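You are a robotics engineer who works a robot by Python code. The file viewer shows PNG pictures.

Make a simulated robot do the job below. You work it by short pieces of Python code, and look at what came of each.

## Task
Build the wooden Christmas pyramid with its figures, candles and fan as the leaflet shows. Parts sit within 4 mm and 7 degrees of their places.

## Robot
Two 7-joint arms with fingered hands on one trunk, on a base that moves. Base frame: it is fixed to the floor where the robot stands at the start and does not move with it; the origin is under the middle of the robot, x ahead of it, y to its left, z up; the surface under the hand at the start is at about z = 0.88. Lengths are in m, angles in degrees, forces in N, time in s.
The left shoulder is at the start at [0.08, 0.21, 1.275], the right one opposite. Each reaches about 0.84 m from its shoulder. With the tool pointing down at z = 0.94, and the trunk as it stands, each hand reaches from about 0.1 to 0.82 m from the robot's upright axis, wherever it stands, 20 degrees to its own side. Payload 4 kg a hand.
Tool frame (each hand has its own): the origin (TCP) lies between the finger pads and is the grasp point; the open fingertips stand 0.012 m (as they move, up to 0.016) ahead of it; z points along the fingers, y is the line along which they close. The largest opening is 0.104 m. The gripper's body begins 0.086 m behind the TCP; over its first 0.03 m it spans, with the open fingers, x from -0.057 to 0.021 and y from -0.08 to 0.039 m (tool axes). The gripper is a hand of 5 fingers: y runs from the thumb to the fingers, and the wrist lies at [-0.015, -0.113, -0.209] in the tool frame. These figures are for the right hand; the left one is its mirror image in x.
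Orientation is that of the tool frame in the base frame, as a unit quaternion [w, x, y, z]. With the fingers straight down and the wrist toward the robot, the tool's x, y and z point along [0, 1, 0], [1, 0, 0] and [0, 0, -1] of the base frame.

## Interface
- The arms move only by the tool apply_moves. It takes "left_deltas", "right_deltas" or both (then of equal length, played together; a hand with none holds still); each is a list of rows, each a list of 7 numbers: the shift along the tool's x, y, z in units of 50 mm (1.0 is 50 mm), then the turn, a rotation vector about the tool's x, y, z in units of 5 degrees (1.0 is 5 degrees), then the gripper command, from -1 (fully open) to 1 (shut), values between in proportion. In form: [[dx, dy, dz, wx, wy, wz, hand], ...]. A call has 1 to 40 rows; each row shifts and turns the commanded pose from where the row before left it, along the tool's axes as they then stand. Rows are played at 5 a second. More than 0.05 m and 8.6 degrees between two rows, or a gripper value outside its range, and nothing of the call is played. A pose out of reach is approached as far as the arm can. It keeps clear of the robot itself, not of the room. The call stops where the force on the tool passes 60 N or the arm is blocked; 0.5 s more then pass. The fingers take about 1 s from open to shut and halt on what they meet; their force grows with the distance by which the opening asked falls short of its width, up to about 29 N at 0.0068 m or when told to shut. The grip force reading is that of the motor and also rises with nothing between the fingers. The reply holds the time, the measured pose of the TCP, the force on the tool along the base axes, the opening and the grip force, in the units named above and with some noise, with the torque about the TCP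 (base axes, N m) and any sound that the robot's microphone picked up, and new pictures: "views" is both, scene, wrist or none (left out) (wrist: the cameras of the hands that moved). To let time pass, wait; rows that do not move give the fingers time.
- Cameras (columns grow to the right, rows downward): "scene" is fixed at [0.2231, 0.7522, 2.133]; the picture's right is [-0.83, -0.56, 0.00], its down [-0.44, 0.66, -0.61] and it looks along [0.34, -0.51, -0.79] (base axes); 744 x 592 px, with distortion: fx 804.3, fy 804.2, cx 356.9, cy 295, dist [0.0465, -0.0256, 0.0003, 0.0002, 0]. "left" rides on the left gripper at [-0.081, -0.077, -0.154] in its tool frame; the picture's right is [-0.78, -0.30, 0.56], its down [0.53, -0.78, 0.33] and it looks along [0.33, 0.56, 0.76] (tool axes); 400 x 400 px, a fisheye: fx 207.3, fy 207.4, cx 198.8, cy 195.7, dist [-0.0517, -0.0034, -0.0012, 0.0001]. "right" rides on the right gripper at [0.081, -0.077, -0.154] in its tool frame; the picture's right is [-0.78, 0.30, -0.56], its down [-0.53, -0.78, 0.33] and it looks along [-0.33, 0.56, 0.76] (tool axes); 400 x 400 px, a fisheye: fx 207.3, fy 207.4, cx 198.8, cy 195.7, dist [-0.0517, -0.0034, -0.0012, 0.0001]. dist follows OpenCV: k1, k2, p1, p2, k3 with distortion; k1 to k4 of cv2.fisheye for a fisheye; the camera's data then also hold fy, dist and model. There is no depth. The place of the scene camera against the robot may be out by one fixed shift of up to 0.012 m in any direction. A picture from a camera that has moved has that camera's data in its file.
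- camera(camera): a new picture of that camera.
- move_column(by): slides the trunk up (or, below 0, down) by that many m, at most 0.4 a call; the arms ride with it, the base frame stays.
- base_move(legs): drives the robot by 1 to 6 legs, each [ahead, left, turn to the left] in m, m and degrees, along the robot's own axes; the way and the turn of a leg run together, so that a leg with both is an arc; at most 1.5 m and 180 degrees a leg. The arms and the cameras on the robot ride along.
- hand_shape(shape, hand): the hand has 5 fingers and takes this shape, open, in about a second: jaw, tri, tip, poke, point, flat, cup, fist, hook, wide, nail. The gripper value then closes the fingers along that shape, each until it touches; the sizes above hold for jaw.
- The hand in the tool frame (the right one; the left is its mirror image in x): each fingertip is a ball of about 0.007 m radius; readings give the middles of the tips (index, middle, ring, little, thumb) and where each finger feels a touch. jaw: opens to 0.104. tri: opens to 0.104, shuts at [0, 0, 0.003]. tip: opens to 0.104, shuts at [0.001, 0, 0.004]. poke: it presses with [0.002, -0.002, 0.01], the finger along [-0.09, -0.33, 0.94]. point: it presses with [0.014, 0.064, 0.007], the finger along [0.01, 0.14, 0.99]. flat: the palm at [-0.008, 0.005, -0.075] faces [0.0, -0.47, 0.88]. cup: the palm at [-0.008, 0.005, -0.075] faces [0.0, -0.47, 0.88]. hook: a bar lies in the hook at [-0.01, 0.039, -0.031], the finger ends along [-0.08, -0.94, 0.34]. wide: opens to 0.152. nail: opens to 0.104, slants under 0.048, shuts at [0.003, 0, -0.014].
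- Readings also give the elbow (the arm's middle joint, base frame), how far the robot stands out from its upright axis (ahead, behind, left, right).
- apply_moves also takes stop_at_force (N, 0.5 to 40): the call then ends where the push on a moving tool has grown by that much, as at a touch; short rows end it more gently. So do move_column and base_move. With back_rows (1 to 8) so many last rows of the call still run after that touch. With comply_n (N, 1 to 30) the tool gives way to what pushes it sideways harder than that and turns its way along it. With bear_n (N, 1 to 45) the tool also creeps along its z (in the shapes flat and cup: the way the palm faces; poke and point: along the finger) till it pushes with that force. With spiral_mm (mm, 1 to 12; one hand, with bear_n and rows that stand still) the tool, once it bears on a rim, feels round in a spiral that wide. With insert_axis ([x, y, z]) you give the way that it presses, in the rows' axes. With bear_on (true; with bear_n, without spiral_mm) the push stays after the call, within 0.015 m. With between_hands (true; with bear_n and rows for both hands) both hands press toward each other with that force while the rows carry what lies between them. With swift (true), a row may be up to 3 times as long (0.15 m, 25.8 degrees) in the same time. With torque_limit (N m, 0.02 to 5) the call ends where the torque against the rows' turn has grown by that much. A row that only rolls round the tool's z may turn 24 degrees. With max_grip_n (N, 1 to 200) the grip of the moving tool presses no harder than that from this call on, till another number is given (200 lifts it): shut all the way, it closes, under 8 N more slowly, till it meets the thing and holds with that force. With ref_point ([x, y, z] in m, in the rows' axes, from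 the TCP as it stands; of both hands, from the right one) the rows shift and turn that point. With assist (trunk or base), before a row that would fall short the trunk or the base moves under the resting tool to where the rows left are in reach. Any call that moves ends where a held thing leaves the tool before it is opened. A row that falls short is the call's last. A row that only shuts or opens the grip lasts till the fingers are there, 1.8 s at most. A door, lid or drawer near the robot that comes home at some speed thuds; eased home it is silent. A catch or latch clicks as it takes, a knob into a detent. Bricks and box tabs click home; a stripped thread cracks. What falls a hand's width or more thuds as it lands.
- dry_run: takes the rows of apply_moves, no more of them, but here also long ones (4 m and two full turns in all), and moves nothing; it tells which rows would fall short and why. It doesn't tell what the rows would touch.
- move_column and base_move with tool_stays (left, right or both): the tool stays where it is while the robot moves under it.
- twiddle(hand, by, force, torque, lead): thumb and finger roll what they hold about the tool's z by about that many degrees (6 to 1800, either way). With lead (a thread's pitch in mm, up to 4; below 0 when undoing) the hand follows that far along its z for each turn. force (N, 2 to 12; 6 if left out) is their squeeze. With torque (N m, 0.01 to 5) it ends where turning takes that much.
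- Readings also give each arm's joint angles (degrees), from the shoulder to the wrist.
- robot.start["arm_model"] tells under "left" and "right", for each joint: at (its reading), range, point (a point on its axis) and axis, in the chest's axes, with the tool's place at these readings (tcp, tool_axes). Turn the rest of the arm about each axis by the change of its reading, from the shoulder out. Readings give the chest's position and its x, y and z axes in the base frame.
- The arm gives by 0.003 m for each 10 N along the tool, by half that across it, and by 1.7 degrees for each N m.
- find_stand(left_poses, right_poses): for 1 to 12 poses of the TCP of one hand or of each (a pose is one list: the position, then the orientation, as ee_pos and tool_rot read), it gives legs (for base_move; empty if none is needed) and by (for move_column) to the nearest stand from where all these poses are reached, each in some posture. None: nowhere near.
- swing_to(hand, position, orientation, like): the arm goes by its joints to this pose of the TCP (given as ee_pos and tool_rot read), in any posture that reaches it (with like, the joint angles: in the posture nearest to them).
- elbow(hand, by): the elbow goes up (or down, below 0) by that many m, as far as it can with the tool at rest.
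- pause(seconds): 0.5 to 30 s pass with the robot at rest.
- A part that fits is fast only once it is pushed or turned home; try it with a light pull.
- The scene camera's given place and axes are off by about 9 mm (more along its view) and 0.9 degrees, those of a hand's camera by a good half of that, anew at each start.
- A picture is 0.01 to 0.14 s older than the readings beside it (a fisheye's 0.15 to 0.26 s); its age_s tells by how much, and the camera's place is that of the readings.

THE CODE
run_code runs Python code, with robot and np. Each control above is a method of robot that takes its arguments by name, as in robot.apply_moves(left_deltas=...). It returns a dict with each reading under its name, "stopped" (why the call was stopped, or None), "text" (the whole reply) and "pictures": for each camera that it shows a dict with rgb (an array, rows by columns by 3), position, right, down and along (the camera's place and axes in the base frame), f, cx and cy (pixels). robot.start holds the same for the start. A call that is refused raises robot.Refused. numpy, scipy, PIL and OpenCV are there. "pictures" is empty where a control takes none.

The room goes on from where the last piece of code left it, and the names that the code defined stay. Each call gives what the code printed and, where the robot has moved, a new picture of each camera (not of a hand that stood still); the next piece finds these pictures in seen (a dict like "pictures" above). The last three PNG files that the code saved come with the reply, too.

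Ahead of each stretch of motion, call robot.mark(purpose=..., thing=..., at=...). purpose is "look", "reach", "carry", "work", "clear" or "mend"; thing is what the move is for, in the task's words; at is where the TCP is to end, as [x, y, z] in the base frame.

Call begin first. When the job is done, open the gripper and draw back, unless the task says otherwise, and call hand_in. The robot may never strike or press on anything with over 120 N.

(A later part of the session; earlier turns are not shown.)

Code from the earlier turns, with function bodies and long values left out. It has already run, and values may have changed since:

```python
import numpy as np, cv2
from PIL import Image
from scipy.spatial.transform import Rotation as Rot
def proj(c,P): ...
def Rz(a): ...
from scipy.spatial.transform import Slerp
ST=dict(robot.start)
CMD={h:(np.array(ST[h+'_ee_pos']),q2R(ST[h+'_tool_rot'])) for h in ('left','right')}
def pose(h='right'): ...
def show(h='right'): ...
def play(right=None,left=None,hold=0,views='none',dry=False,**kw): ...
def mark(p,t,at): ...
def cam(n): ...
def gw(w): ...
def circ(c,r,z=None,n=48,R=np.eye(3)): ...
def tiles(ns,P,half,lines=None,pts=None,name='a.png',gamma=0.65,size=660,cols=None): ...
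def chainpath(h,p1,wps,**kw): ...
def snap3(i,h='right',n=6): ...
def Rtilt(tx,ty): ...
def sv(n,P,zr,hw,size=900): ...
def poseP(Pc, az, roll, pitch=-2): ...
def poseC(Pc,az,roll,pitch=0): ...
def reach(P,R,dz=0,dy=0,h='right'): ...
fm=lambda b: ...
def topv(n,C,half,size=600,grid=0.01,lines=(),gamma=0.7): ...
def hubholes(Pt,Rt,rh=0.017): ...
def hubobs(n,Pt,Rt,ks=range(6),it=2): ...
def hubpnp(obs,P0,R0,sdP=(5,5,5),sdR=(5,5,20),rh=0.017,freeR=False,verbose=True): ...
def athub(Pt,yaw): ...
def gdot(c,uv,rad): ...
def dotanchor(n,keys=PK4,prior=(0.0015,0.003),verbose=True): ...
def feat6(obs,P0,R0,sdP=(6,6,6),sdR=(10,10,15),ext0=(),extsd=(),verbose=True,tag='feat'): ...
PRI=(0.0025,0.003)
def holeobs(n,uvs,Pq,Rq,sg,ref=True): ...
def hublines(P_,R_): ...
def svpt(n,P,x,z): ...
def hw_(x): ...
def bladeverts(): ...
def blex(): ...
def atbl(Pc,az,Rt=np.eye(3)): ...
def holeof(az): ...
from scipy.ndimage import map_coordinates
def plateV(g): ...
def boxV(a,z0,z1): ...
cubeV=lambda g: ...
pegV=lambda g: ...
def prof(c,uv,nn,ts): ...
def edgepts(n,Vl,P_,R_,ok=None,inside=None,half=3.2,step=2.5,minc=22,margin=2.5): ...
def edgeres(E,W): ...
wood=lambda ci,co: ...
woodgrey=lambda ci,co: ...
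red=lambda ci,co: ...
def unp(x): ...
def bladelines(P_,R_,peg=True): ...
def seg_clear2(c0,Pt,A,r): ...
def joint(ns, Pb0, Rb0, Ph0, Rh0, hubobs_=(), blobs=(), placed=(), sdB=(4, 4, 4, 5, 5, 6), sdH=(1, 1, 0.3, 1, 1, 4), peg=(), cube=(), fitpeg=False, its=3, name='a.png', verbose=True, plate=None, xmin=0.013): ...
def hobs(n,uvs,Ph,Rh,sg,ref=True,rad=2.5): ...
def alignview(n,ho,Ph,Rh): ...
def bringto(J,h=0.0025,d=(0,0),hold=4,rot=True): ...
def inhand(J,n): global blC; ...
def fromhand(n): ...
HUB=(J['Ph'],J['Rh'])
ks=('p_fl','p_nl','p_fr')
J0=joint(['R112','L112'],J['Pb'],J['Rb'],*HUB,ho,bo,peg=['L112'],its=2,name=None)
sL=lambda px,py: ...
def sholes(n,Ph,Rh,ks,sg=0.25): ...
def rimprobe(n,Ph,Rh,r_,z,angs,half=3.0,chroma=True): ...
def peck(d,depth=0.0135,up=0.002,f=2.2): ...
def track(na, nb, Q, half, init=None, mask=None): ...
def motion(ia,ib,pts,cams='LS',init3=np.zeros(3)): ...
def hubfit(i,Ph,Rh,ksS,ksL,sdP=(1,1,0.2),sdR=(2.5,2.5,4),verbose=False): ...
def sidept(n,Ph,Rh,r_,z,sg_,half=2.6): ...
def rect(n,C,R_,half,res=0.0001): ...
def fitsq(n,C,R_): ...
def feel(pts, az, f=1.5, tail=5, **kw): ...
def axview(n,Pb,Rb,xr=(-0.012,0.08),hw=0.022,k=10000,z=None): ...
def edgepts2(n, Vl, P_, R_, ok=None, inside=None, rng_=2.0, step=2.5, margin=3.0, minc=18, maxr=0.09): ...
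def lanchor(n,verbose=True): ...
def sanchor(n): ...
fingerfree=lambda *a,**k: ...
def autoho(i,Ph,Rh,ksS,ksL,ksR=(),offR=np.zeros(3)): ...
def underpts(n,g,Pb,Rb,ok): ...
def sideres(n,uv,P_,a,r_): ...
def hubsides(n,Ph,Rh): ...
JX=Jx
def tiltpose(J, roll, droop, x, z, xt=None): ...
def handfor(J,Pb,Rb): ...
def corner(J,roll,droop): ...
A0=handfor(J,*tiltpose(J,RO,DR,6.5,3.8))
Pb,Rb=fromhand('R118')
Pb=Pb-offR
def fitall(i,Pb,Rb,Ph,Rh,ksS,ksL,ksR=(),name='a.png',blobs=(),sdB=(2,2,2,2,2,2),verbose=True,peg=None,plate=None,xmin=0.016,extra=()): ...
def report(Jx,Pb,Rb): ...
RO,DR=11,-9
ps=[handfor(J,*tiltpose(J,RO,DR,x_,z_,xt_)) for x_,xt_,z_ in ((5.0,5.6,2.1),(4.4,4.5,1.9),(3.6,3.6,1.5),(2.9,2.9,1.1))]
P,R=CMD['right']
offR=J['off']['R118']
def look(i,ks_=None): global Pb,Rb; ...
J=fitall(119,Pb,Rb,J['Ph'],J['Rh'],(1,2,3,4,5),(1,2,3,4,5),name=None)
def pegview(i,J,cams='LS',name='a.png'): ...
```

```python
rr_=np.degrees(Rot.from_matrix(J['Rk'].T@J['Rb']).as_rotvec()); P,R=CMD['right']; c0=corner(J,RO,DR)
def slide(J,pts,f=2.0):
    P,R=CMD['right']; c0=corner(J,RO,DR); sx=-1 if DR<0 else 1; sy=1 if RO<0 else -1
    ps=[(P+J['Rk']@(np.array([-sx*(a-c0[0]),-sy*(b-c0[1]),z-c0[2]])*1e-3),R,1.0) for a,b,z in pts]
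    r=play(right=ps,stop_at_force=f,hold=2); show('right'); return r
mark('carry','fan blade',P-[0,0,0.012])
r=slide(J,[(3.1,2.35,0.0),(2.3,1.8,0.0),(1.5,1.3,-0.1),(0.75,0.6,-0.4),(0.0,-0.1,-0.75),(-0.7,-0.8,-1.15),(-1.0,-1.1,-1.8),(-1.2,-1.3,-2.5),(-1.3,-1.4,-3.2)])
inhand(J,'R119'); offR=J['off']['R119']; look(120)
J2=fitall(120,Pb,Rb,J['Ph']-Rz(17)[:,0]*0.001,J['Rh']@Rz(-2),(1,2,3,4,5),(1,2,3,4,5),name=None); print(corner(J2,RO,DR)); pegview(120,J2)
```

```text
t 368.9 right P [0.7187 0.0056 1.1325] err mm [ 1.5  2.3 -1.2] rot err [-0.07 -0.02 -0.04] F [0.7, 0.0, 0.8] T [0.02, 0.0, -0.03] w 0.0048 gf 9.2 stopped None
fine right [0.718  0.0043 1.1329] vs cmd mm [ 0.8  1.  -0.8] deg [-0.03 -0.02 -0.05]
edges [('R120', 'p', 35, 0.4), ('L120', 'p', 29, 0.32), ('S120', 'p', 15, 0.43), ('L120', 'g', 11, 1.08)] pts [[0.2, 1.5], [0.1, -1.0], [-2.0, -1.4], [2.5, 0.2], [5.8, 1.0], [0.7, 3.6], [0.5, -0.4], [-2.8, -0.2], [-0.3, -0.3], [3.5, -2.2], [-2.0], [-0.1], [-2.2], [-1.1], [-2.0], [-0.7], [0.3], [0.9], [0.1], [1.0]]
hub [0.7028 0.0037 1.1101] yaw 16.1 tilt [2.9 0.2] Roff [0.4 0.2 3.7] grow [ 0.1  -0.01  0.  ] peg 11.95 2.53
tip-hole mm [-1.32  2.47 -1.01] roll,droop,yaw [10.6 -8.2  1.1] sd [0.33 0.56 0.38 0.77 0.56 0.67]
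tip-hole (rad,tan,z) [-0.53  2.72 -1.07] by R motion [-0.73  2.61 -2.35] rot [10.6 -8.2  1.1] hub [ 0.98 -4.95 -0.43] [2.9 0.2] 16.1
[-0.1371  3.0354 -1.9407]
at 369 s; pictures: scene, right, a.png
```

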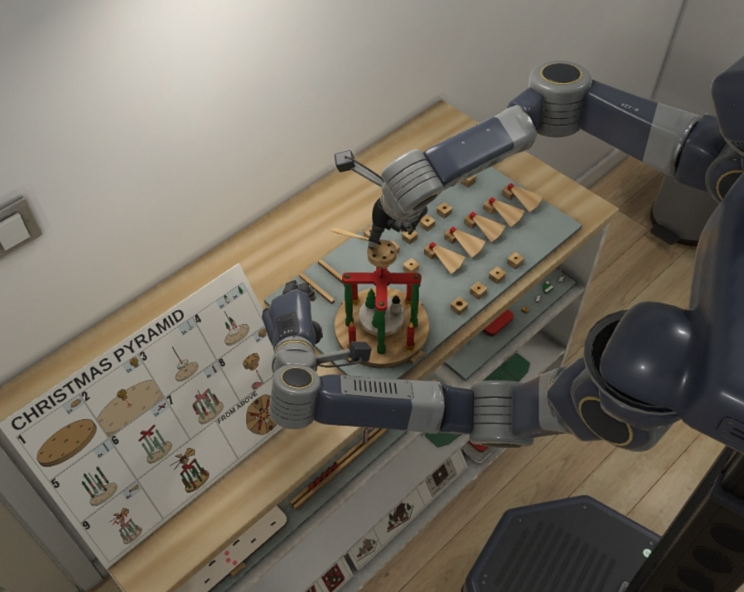

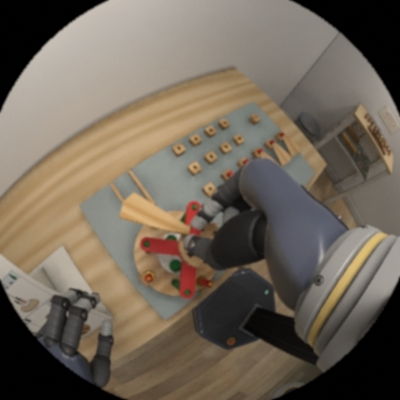

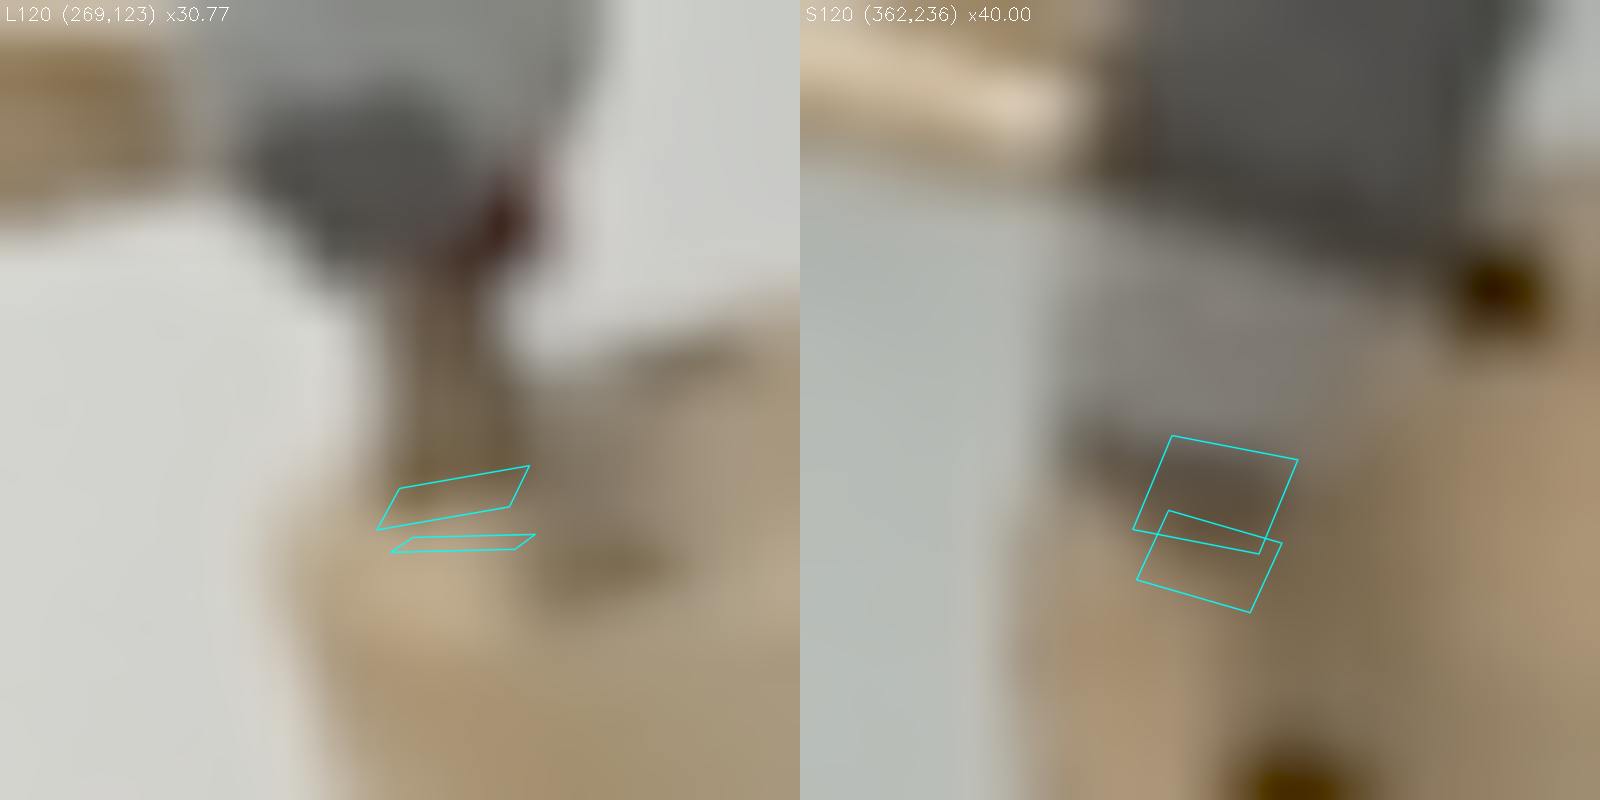

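```python
def hubsearch(i,Ph,Rh,ksS,dyaw=np.arange(-15,15.1,1.5),dr=np.arange(-3,3.1,0.75)):
    c=cam('S%d'%i); g=cv2.GaussianBlur(c['f32'].mean(2).astype(np.float32),(0,0),0.8); g=g/cv2.GaussianBlur(g,(0,0),3.5); best=None
    for y in dyaw:
        for a in dr:
            for b in dr:
                P_=Ph+[a*1e-3,b*1e-3,0]; u=proj(c,hubholes(P_,Rh@Rz(y))[list(ksS)]); e=map_coordinates(g,[u[:,1],u[:,0]],order=1).sum()
                if best is None or e<best[0]: best=(e,P_,Rh@Rz(y))
    return best[1:]
Ph_,Rh_=hubsearch(120,J['Ph'],J['Rh'],(1,2,3,4,5))
J2=fitall(120,Pb,Rb,Ph_,Rh_,(1,2,3,4,5),(1,2,3,4,5),name='b.png',peg=[]); print(corner(J2,RO,DR)); pegview(120,J2)
print(r['right_mean force'] if 'right_mean force' in r else None)
```

```text
edges [('R120', 'p', 35, 0.45), ('L120', 'p', 29, 0.42), ('S120', 'p', 15, 0.39)] pts [[0.2, 1.5], [0.1, -1.0], [-2.0, -1.4], [2.5, 0.2], [5.8, 1.0], [0.7, 3.6], [0.5, -0.4], [-2.8, -0.2], [-0.3, -0.3], [3.5, -2.2], [-2.0], [-0.1], [-2.2], [-1.1], [-2.1], [-0.7], [0.3], [0.9], [0.1], [1.0]]
hub [0.7028 0.0038 1.1101] yaw 16.1 tilt [3.  0.2] Roff [0.4 0.2 3.6] grow [ 0.1  0.  -0. ] peg 12.0 2.5
tip-hole mm [-1.08  2.38 -1.4 ] roll,droop,yaw [10.6 -8.6  1.3] sd [0.46 0.58 0.4  0.77 0.59 0.68]
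tip-hole (rad,tan,z) [-0.3   2.57 -1.45] by R motion [-0.73  2.58 -2.35] rot [10.6 -8.6  1.3] hub [ 0.97 -4.93 -0.43] [3.  0.2] 16.1
[ 0.0917  2.8603 -2.2812]
[-0.14, 0.27, 0.2]
at 369 s; pictures: b.png, a.png
```

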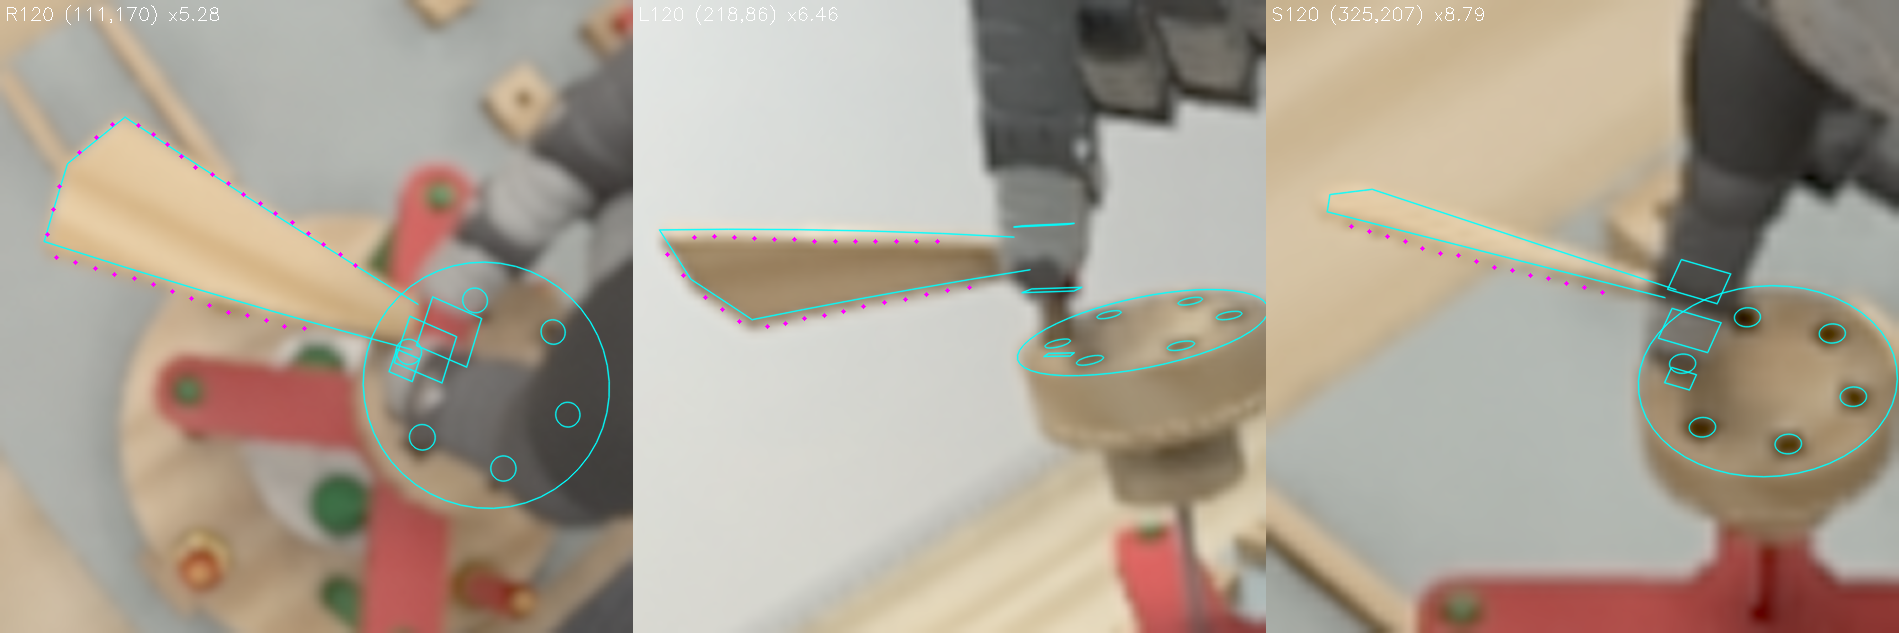

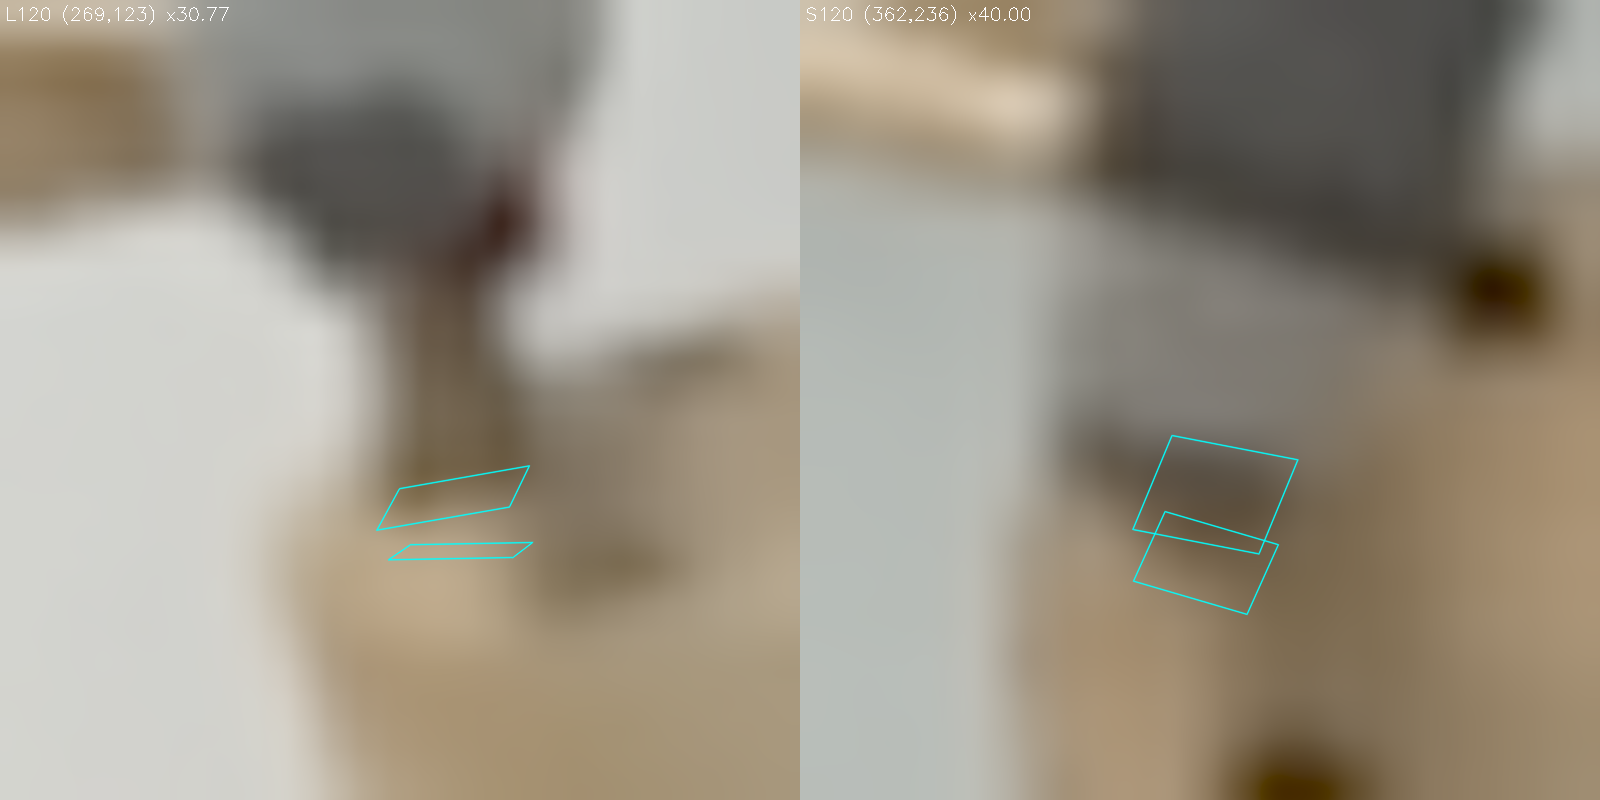

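```python
def straighten(J,d0,back,f=3.0,us=(0.2,0.4,0.58,0.75,0.9,1.0),ds=(0.7,1.5,2.3,3.3,4.6,6.0),total=13.0,Rt=None):
    P,R=CMD['right']; piv=J['Pb']+J['Rb'][:,2]*(-0.012+d0*1e-3*0.7); rv=Rot.from_matrix((J['Rk'] if Rt is None else Rt)@J['Rb'].T).as_rotvec(); ps=[]; back=np.array([back[0],back[1],0.])
    for u,d in zip(us,ds):
        dR=Rot.from_rotvec(rv*u).as_matrix(); ps.append((piv+dR@(P-piv)+back*u-[0,0,d*1e-3],dR@R,1.0))
    n=int(np.ceil((total-d0-ds[-1])/1.5)); Pl,Rl,_=ps[-1]
    ps+=[(Pl-[0,0,(total-d0-ds[-1])*1e-3*(i+1)/n],Rl,1.0) for i in range(n)]
    r=play(right=ps,stop_at_force=f,hold=1); show('right'); print('sank',round((P[2]-pose('right')[0][2])*1000,1),ST['right_touch']); return r
mark('carry','fan blade',CMD['right'][0]-[0,0,0.01])
Rt=Rtilt(1.5,0.3)@Rz(16.5)
r=straighten(J2,2.3,(-0.0005,0.003),Rt=Rt)
inhand(J2,'R120'); offR=J2['off']['R120']; look(121)
tiles(['R121','L121','S121'],HUB[0]+[0.025,0.008,0.0],0.065,size=630,gamma=0.6)
Image.fromarray(sv('L121',J0['Hk'],(-0.035,0.035),0.06,size=800)).save('b.png')
```

```text
t 371.6 right P [0.7207 0.0148 1.1247] err mm [0. 0. 0.] rot err [0. 0. 0.] F [0.4, -0.8, 2.0] T [0.04, 0.02, 0.02] w 0.0048 gf 8.9 stopped stopped in row 11 (right hand): the force on the tool changed by as much as was asked; the commanded pose now lies on the row's line, as far along as the tool got
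sank 8.2 [[0.0019, 0.0061, 0.0047], None, None, None, [0.0001, -0.0039, 0.003]]
fine right [0.72   0.0134 1.125 ] vs cmd mm [-0.7 -1.4  0.3] deg [0.02 0.02 0.07]
at 372 s; pictures: scene, right, a.png, b.png
```

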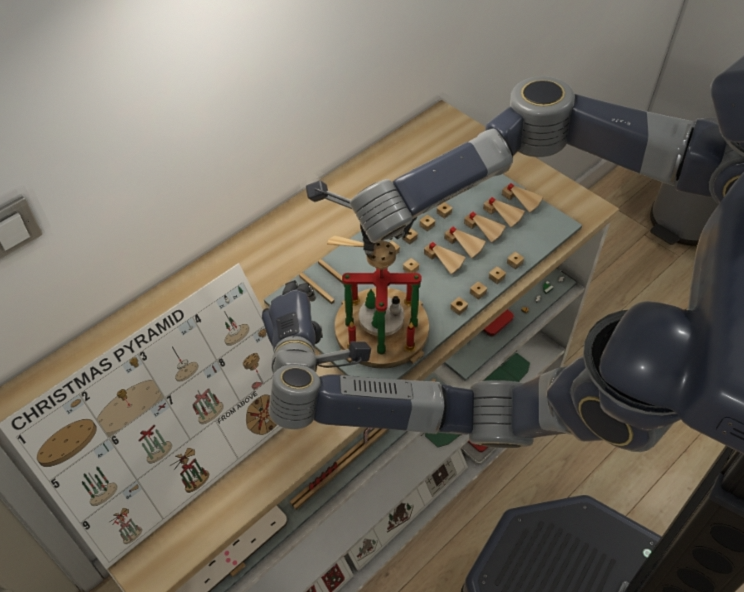

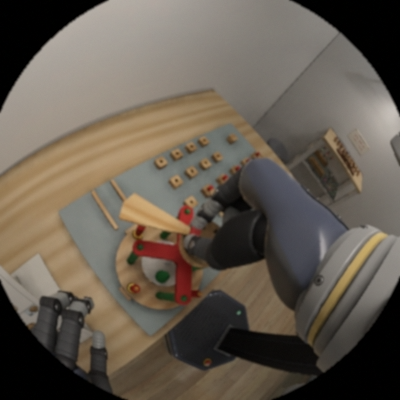

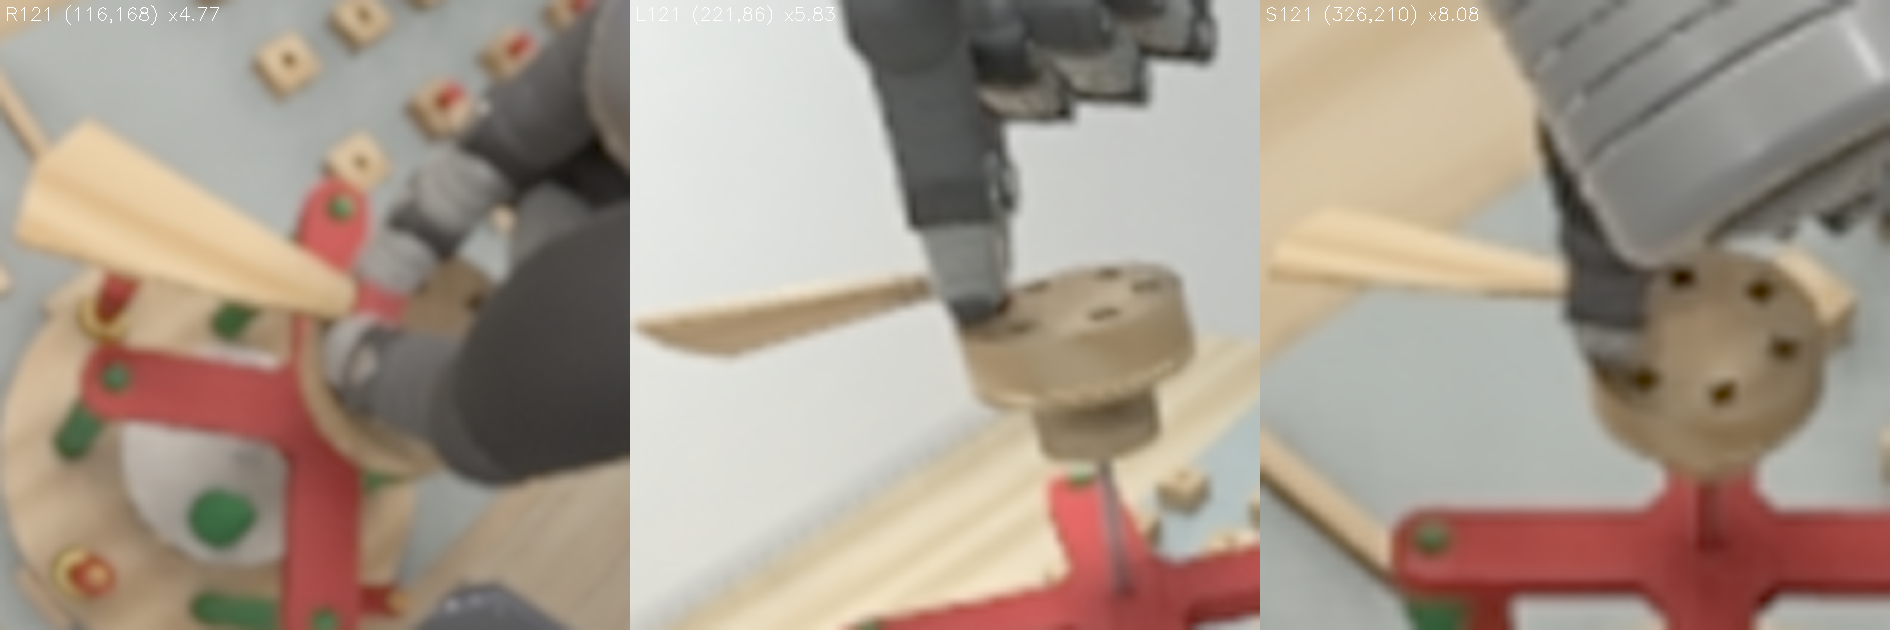

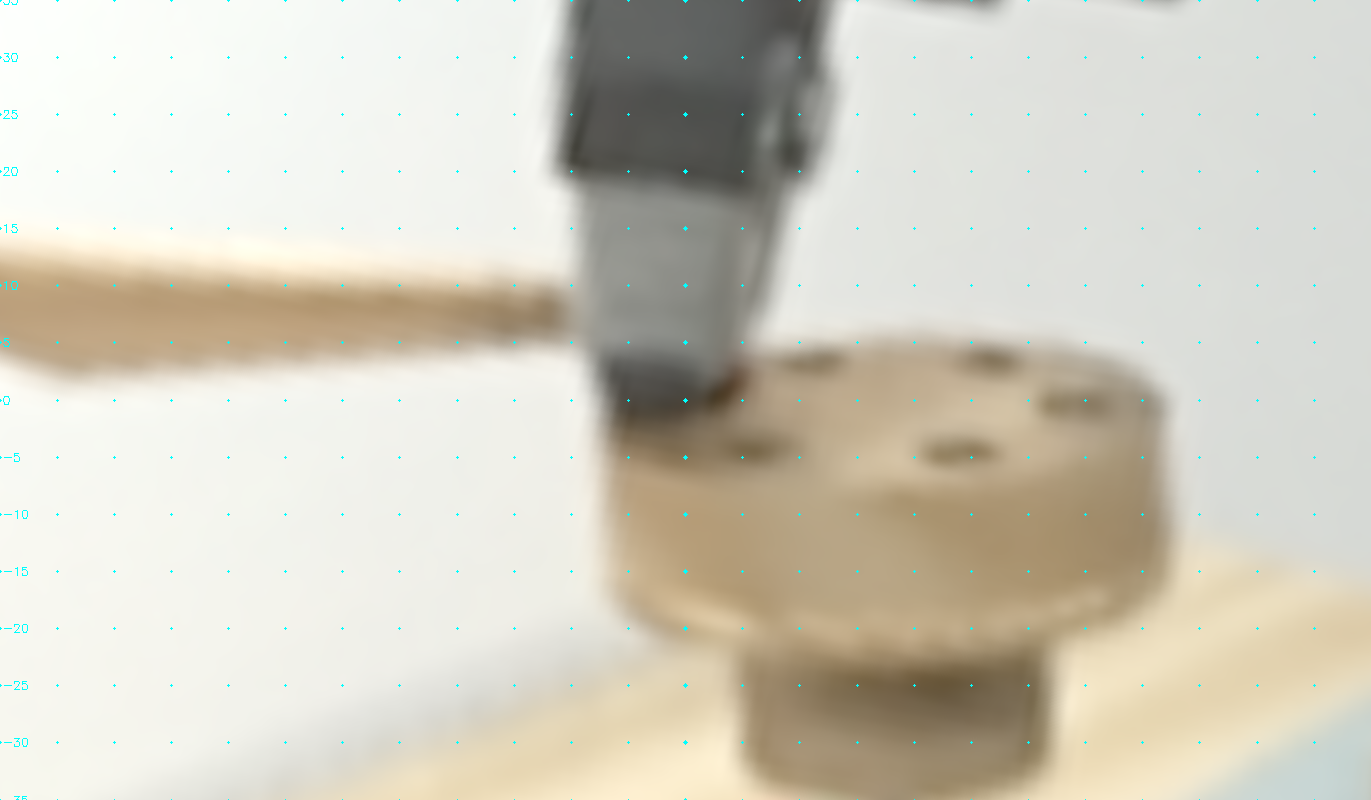

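```python
import inspect, time
snap3(122)
from PIL import Image
ims=[cam(n)['rgb'] for n in ('R122','L122')]
Image.fromarray(np.hstack([np.array(Image.fromarray(np.clip(i,0,255).astype(np.uint8)).resize((900,900),Image.LANCZOS)) for i in ims])).save('b.png')
Image.fromarray(np.clip(cam('S122')['rgb'],0,255).astype(np.uint8)).resize((1488,1184),Image.LANCZOS).save('c.png')
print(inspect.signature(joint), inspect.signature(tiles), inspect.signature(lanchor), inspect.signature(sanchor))
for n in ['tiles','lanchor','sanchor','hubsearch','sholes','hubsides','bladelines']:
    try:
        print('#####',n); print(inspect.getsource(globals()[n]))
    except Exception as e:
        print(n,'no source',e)
```

```text
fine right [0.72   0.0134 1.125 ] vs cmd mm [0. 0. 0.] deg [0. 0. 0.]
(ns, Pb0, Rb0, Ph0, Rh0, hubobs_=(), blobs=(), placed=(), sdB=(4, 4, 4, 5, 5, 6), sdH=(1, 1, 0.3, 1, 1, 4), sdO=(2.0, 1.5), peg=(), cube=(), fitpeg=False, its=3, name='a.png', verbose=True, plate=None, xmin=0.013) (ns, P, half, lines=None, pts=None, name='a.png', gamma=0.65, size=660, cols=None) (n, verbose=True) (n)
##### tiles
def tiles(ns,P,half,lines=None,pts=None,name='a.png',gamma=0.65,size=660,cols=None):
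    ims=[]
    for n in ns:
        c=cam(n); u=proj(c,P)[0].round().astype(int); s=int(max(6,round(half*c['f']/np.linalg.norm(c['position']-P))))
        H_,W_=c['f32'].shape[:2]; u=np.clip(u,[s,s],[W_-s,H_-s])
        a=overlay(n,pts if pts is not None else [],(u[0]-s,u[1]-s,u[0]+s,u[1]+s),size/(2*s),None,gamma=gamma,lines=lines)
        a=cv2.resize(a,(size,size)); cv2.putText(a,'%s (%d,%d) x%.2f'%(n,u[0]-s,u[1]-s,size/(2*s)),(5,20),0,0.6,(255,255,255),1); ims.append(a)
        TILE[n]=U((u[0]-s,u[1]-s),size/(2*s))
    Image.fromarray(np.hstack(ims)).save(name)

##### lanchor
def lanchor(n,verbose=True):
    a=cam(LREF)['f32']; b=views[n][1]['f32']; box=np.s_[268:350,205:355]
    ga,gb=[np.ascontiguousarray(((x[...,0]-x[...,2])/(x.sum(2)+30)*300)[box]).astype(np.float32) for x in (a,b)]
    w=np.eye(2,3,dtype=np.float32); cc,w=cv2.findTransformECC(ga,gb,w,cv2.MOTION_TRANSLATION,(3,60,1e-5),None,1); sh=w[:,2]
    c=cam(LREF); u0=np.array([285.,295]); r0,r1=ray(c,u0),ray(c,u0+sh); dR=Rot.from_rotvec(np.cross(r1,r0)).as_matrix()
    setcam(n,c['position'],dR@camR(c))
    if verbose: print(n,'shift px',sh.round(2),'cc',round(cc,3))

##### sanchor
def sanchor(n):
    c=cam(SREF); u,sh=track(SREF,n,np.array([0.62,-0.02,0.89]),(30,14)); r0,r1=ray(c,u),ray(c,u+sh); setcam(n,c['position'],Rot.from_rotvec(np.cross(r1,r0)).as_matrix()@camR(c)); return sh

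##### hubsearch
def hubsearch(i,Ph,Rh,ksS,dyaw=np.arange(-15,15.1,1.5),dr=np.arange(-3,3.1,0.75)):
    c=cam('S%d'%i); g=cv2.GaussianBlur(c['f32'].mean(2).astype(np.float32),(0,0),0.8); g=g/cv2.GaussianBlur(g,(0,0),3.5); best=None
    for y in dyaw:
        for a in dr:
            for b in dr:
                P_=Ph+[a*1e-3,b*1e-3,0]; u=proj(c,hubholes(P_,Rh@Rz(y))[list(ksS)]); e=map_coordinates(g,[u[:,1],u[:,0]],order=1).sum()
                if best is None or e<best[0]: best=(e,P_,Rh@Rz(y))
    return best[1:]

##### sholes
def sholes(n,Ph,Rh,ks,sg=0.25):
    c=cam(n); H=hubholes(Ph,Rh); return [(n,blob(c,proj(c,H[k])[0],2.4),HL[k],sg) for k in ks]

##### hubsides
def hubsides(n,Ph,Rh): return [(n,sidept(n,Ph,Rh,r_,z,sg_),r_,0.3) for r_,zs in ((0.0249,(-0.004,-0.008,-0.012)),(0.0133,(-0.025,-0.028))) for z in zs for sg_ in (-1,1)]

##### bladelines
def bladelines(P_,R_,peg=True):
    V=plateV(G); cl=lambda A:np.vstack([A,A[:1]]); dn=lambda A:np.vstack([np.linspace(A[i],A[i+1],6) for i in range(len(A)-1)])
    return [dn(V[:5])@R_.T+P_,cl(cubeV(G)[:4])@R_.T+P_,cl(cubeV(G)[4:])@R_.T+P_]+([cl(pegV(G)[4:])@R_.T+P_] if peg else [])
at 372 s; pictures: b.png, c.png
```

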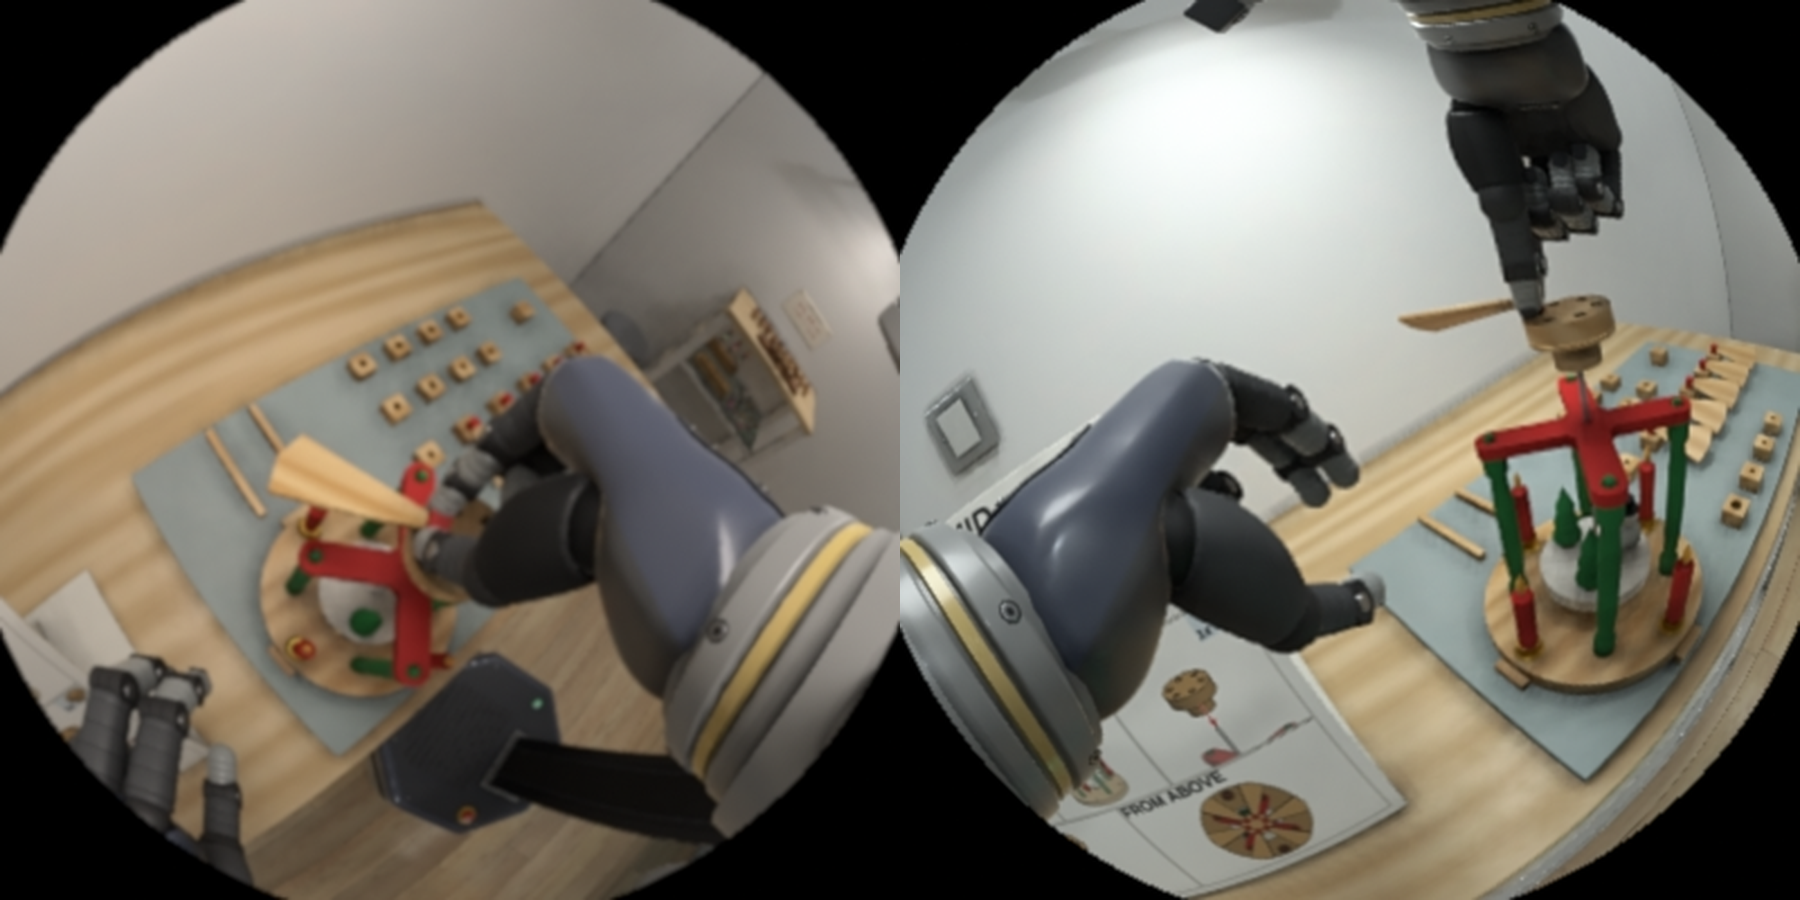

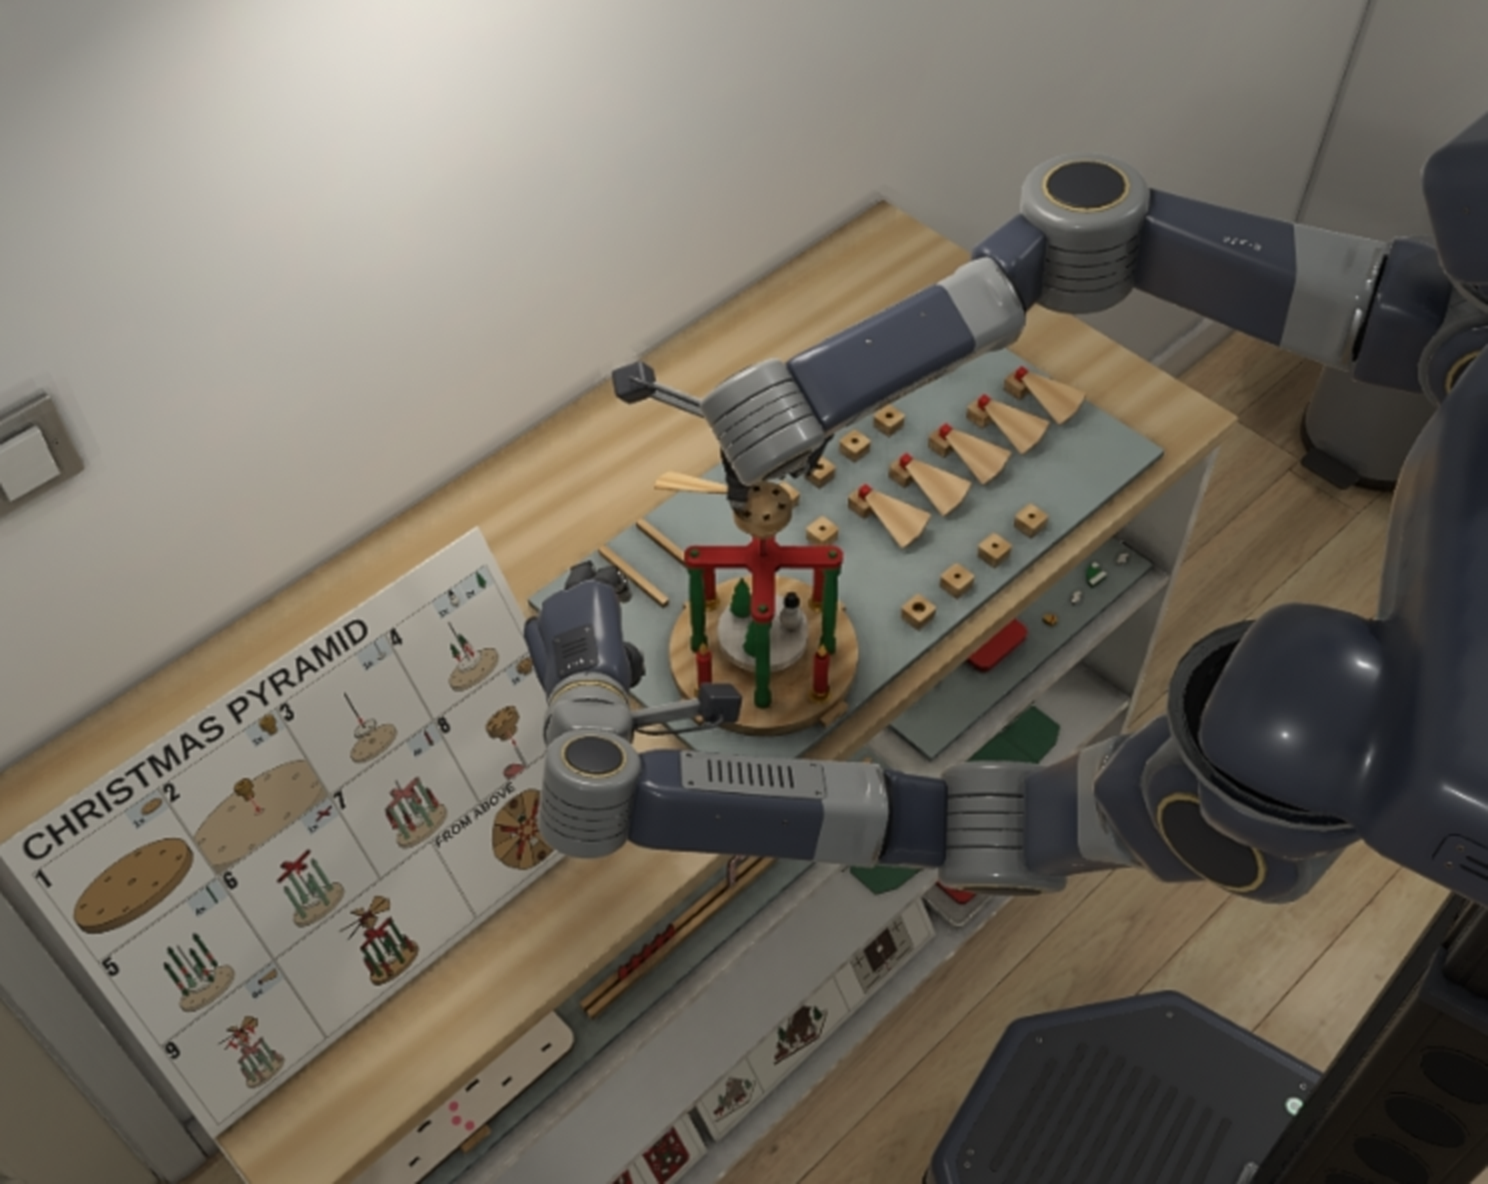

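```python
P,R=CMD['right']
mark('clear','fan blade 1',P+[0,0,0.04])
g=gw(0.022)
ps=[(P+[0,0,0.0003],R,g)]*3+[(P+[0,0,z],R,g) for z in (0.003,0.009,0.018,0.029,0.04)]
r=play(right=ps,hold=2); show('right'); print(r['text'][-600:])
snap3(123); lanchor('L123',False); sanchor('S123')
tiles(['L123','S123','R123'],JX['Ph']+[0.02,0.005,0.0],0.075,size=640,gamma=0.6,name='a.png')
tiles(['L123','S123','R123'],JX['Ph']+[0.005,0.002,0.0],0.032,size=640,gamma=0.6,name='b.png')
```

```text
t 374.7 right P [0.7199 0.0131 1.1644] err mm [-0.1 -0.3 -0.6] rot err [-0.03 -0.04  0.06] F [-0.3, 0.3, -0.5] T [-0.02, -0.01, 0.0] w 0.0201 gf 0.0 stopped None
right_shape: tip
right_fingertips: [[-0.0005, 0.0183, 0.0038], [-0.009, -0.0045, -0.0469], [-0.0245, -0.0066, -0.0564], [-0.0362, -0.0079, -0.0626], [0.0005, -0.0185, 0.0026]]
right_joint angles: [-9.9, 90.7, -88.6, 57.6, 58.5, -113.5, 139.0]
right_elbow: [0.5417, -0.1767, 1.3645]
right joints allow a turn about the tool's z of: [60.0, -250.0]
trunk travel left (down, up): [-0.735, 0.105]
robot x, y, heading: [0.1611, 0.0014, 0.0]
stands out: [0.632, 0.27, 0.398, 0.284]
chest position: [0.1641, 0.0011, 1.3585]
chest axes: [[1.0, -0.0014, -0.0033], [0.0014, 1.0, -0.0007], [0.0033, 0.0007, 1.0]]
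fine right [0.7196 0.0128 1.1645] vs cmd mm [-0.4 -0.7 -0.6] deg [-0.03  0.01  0.04]
at 375 s; pictures: scene, right, a.png, b.png
```

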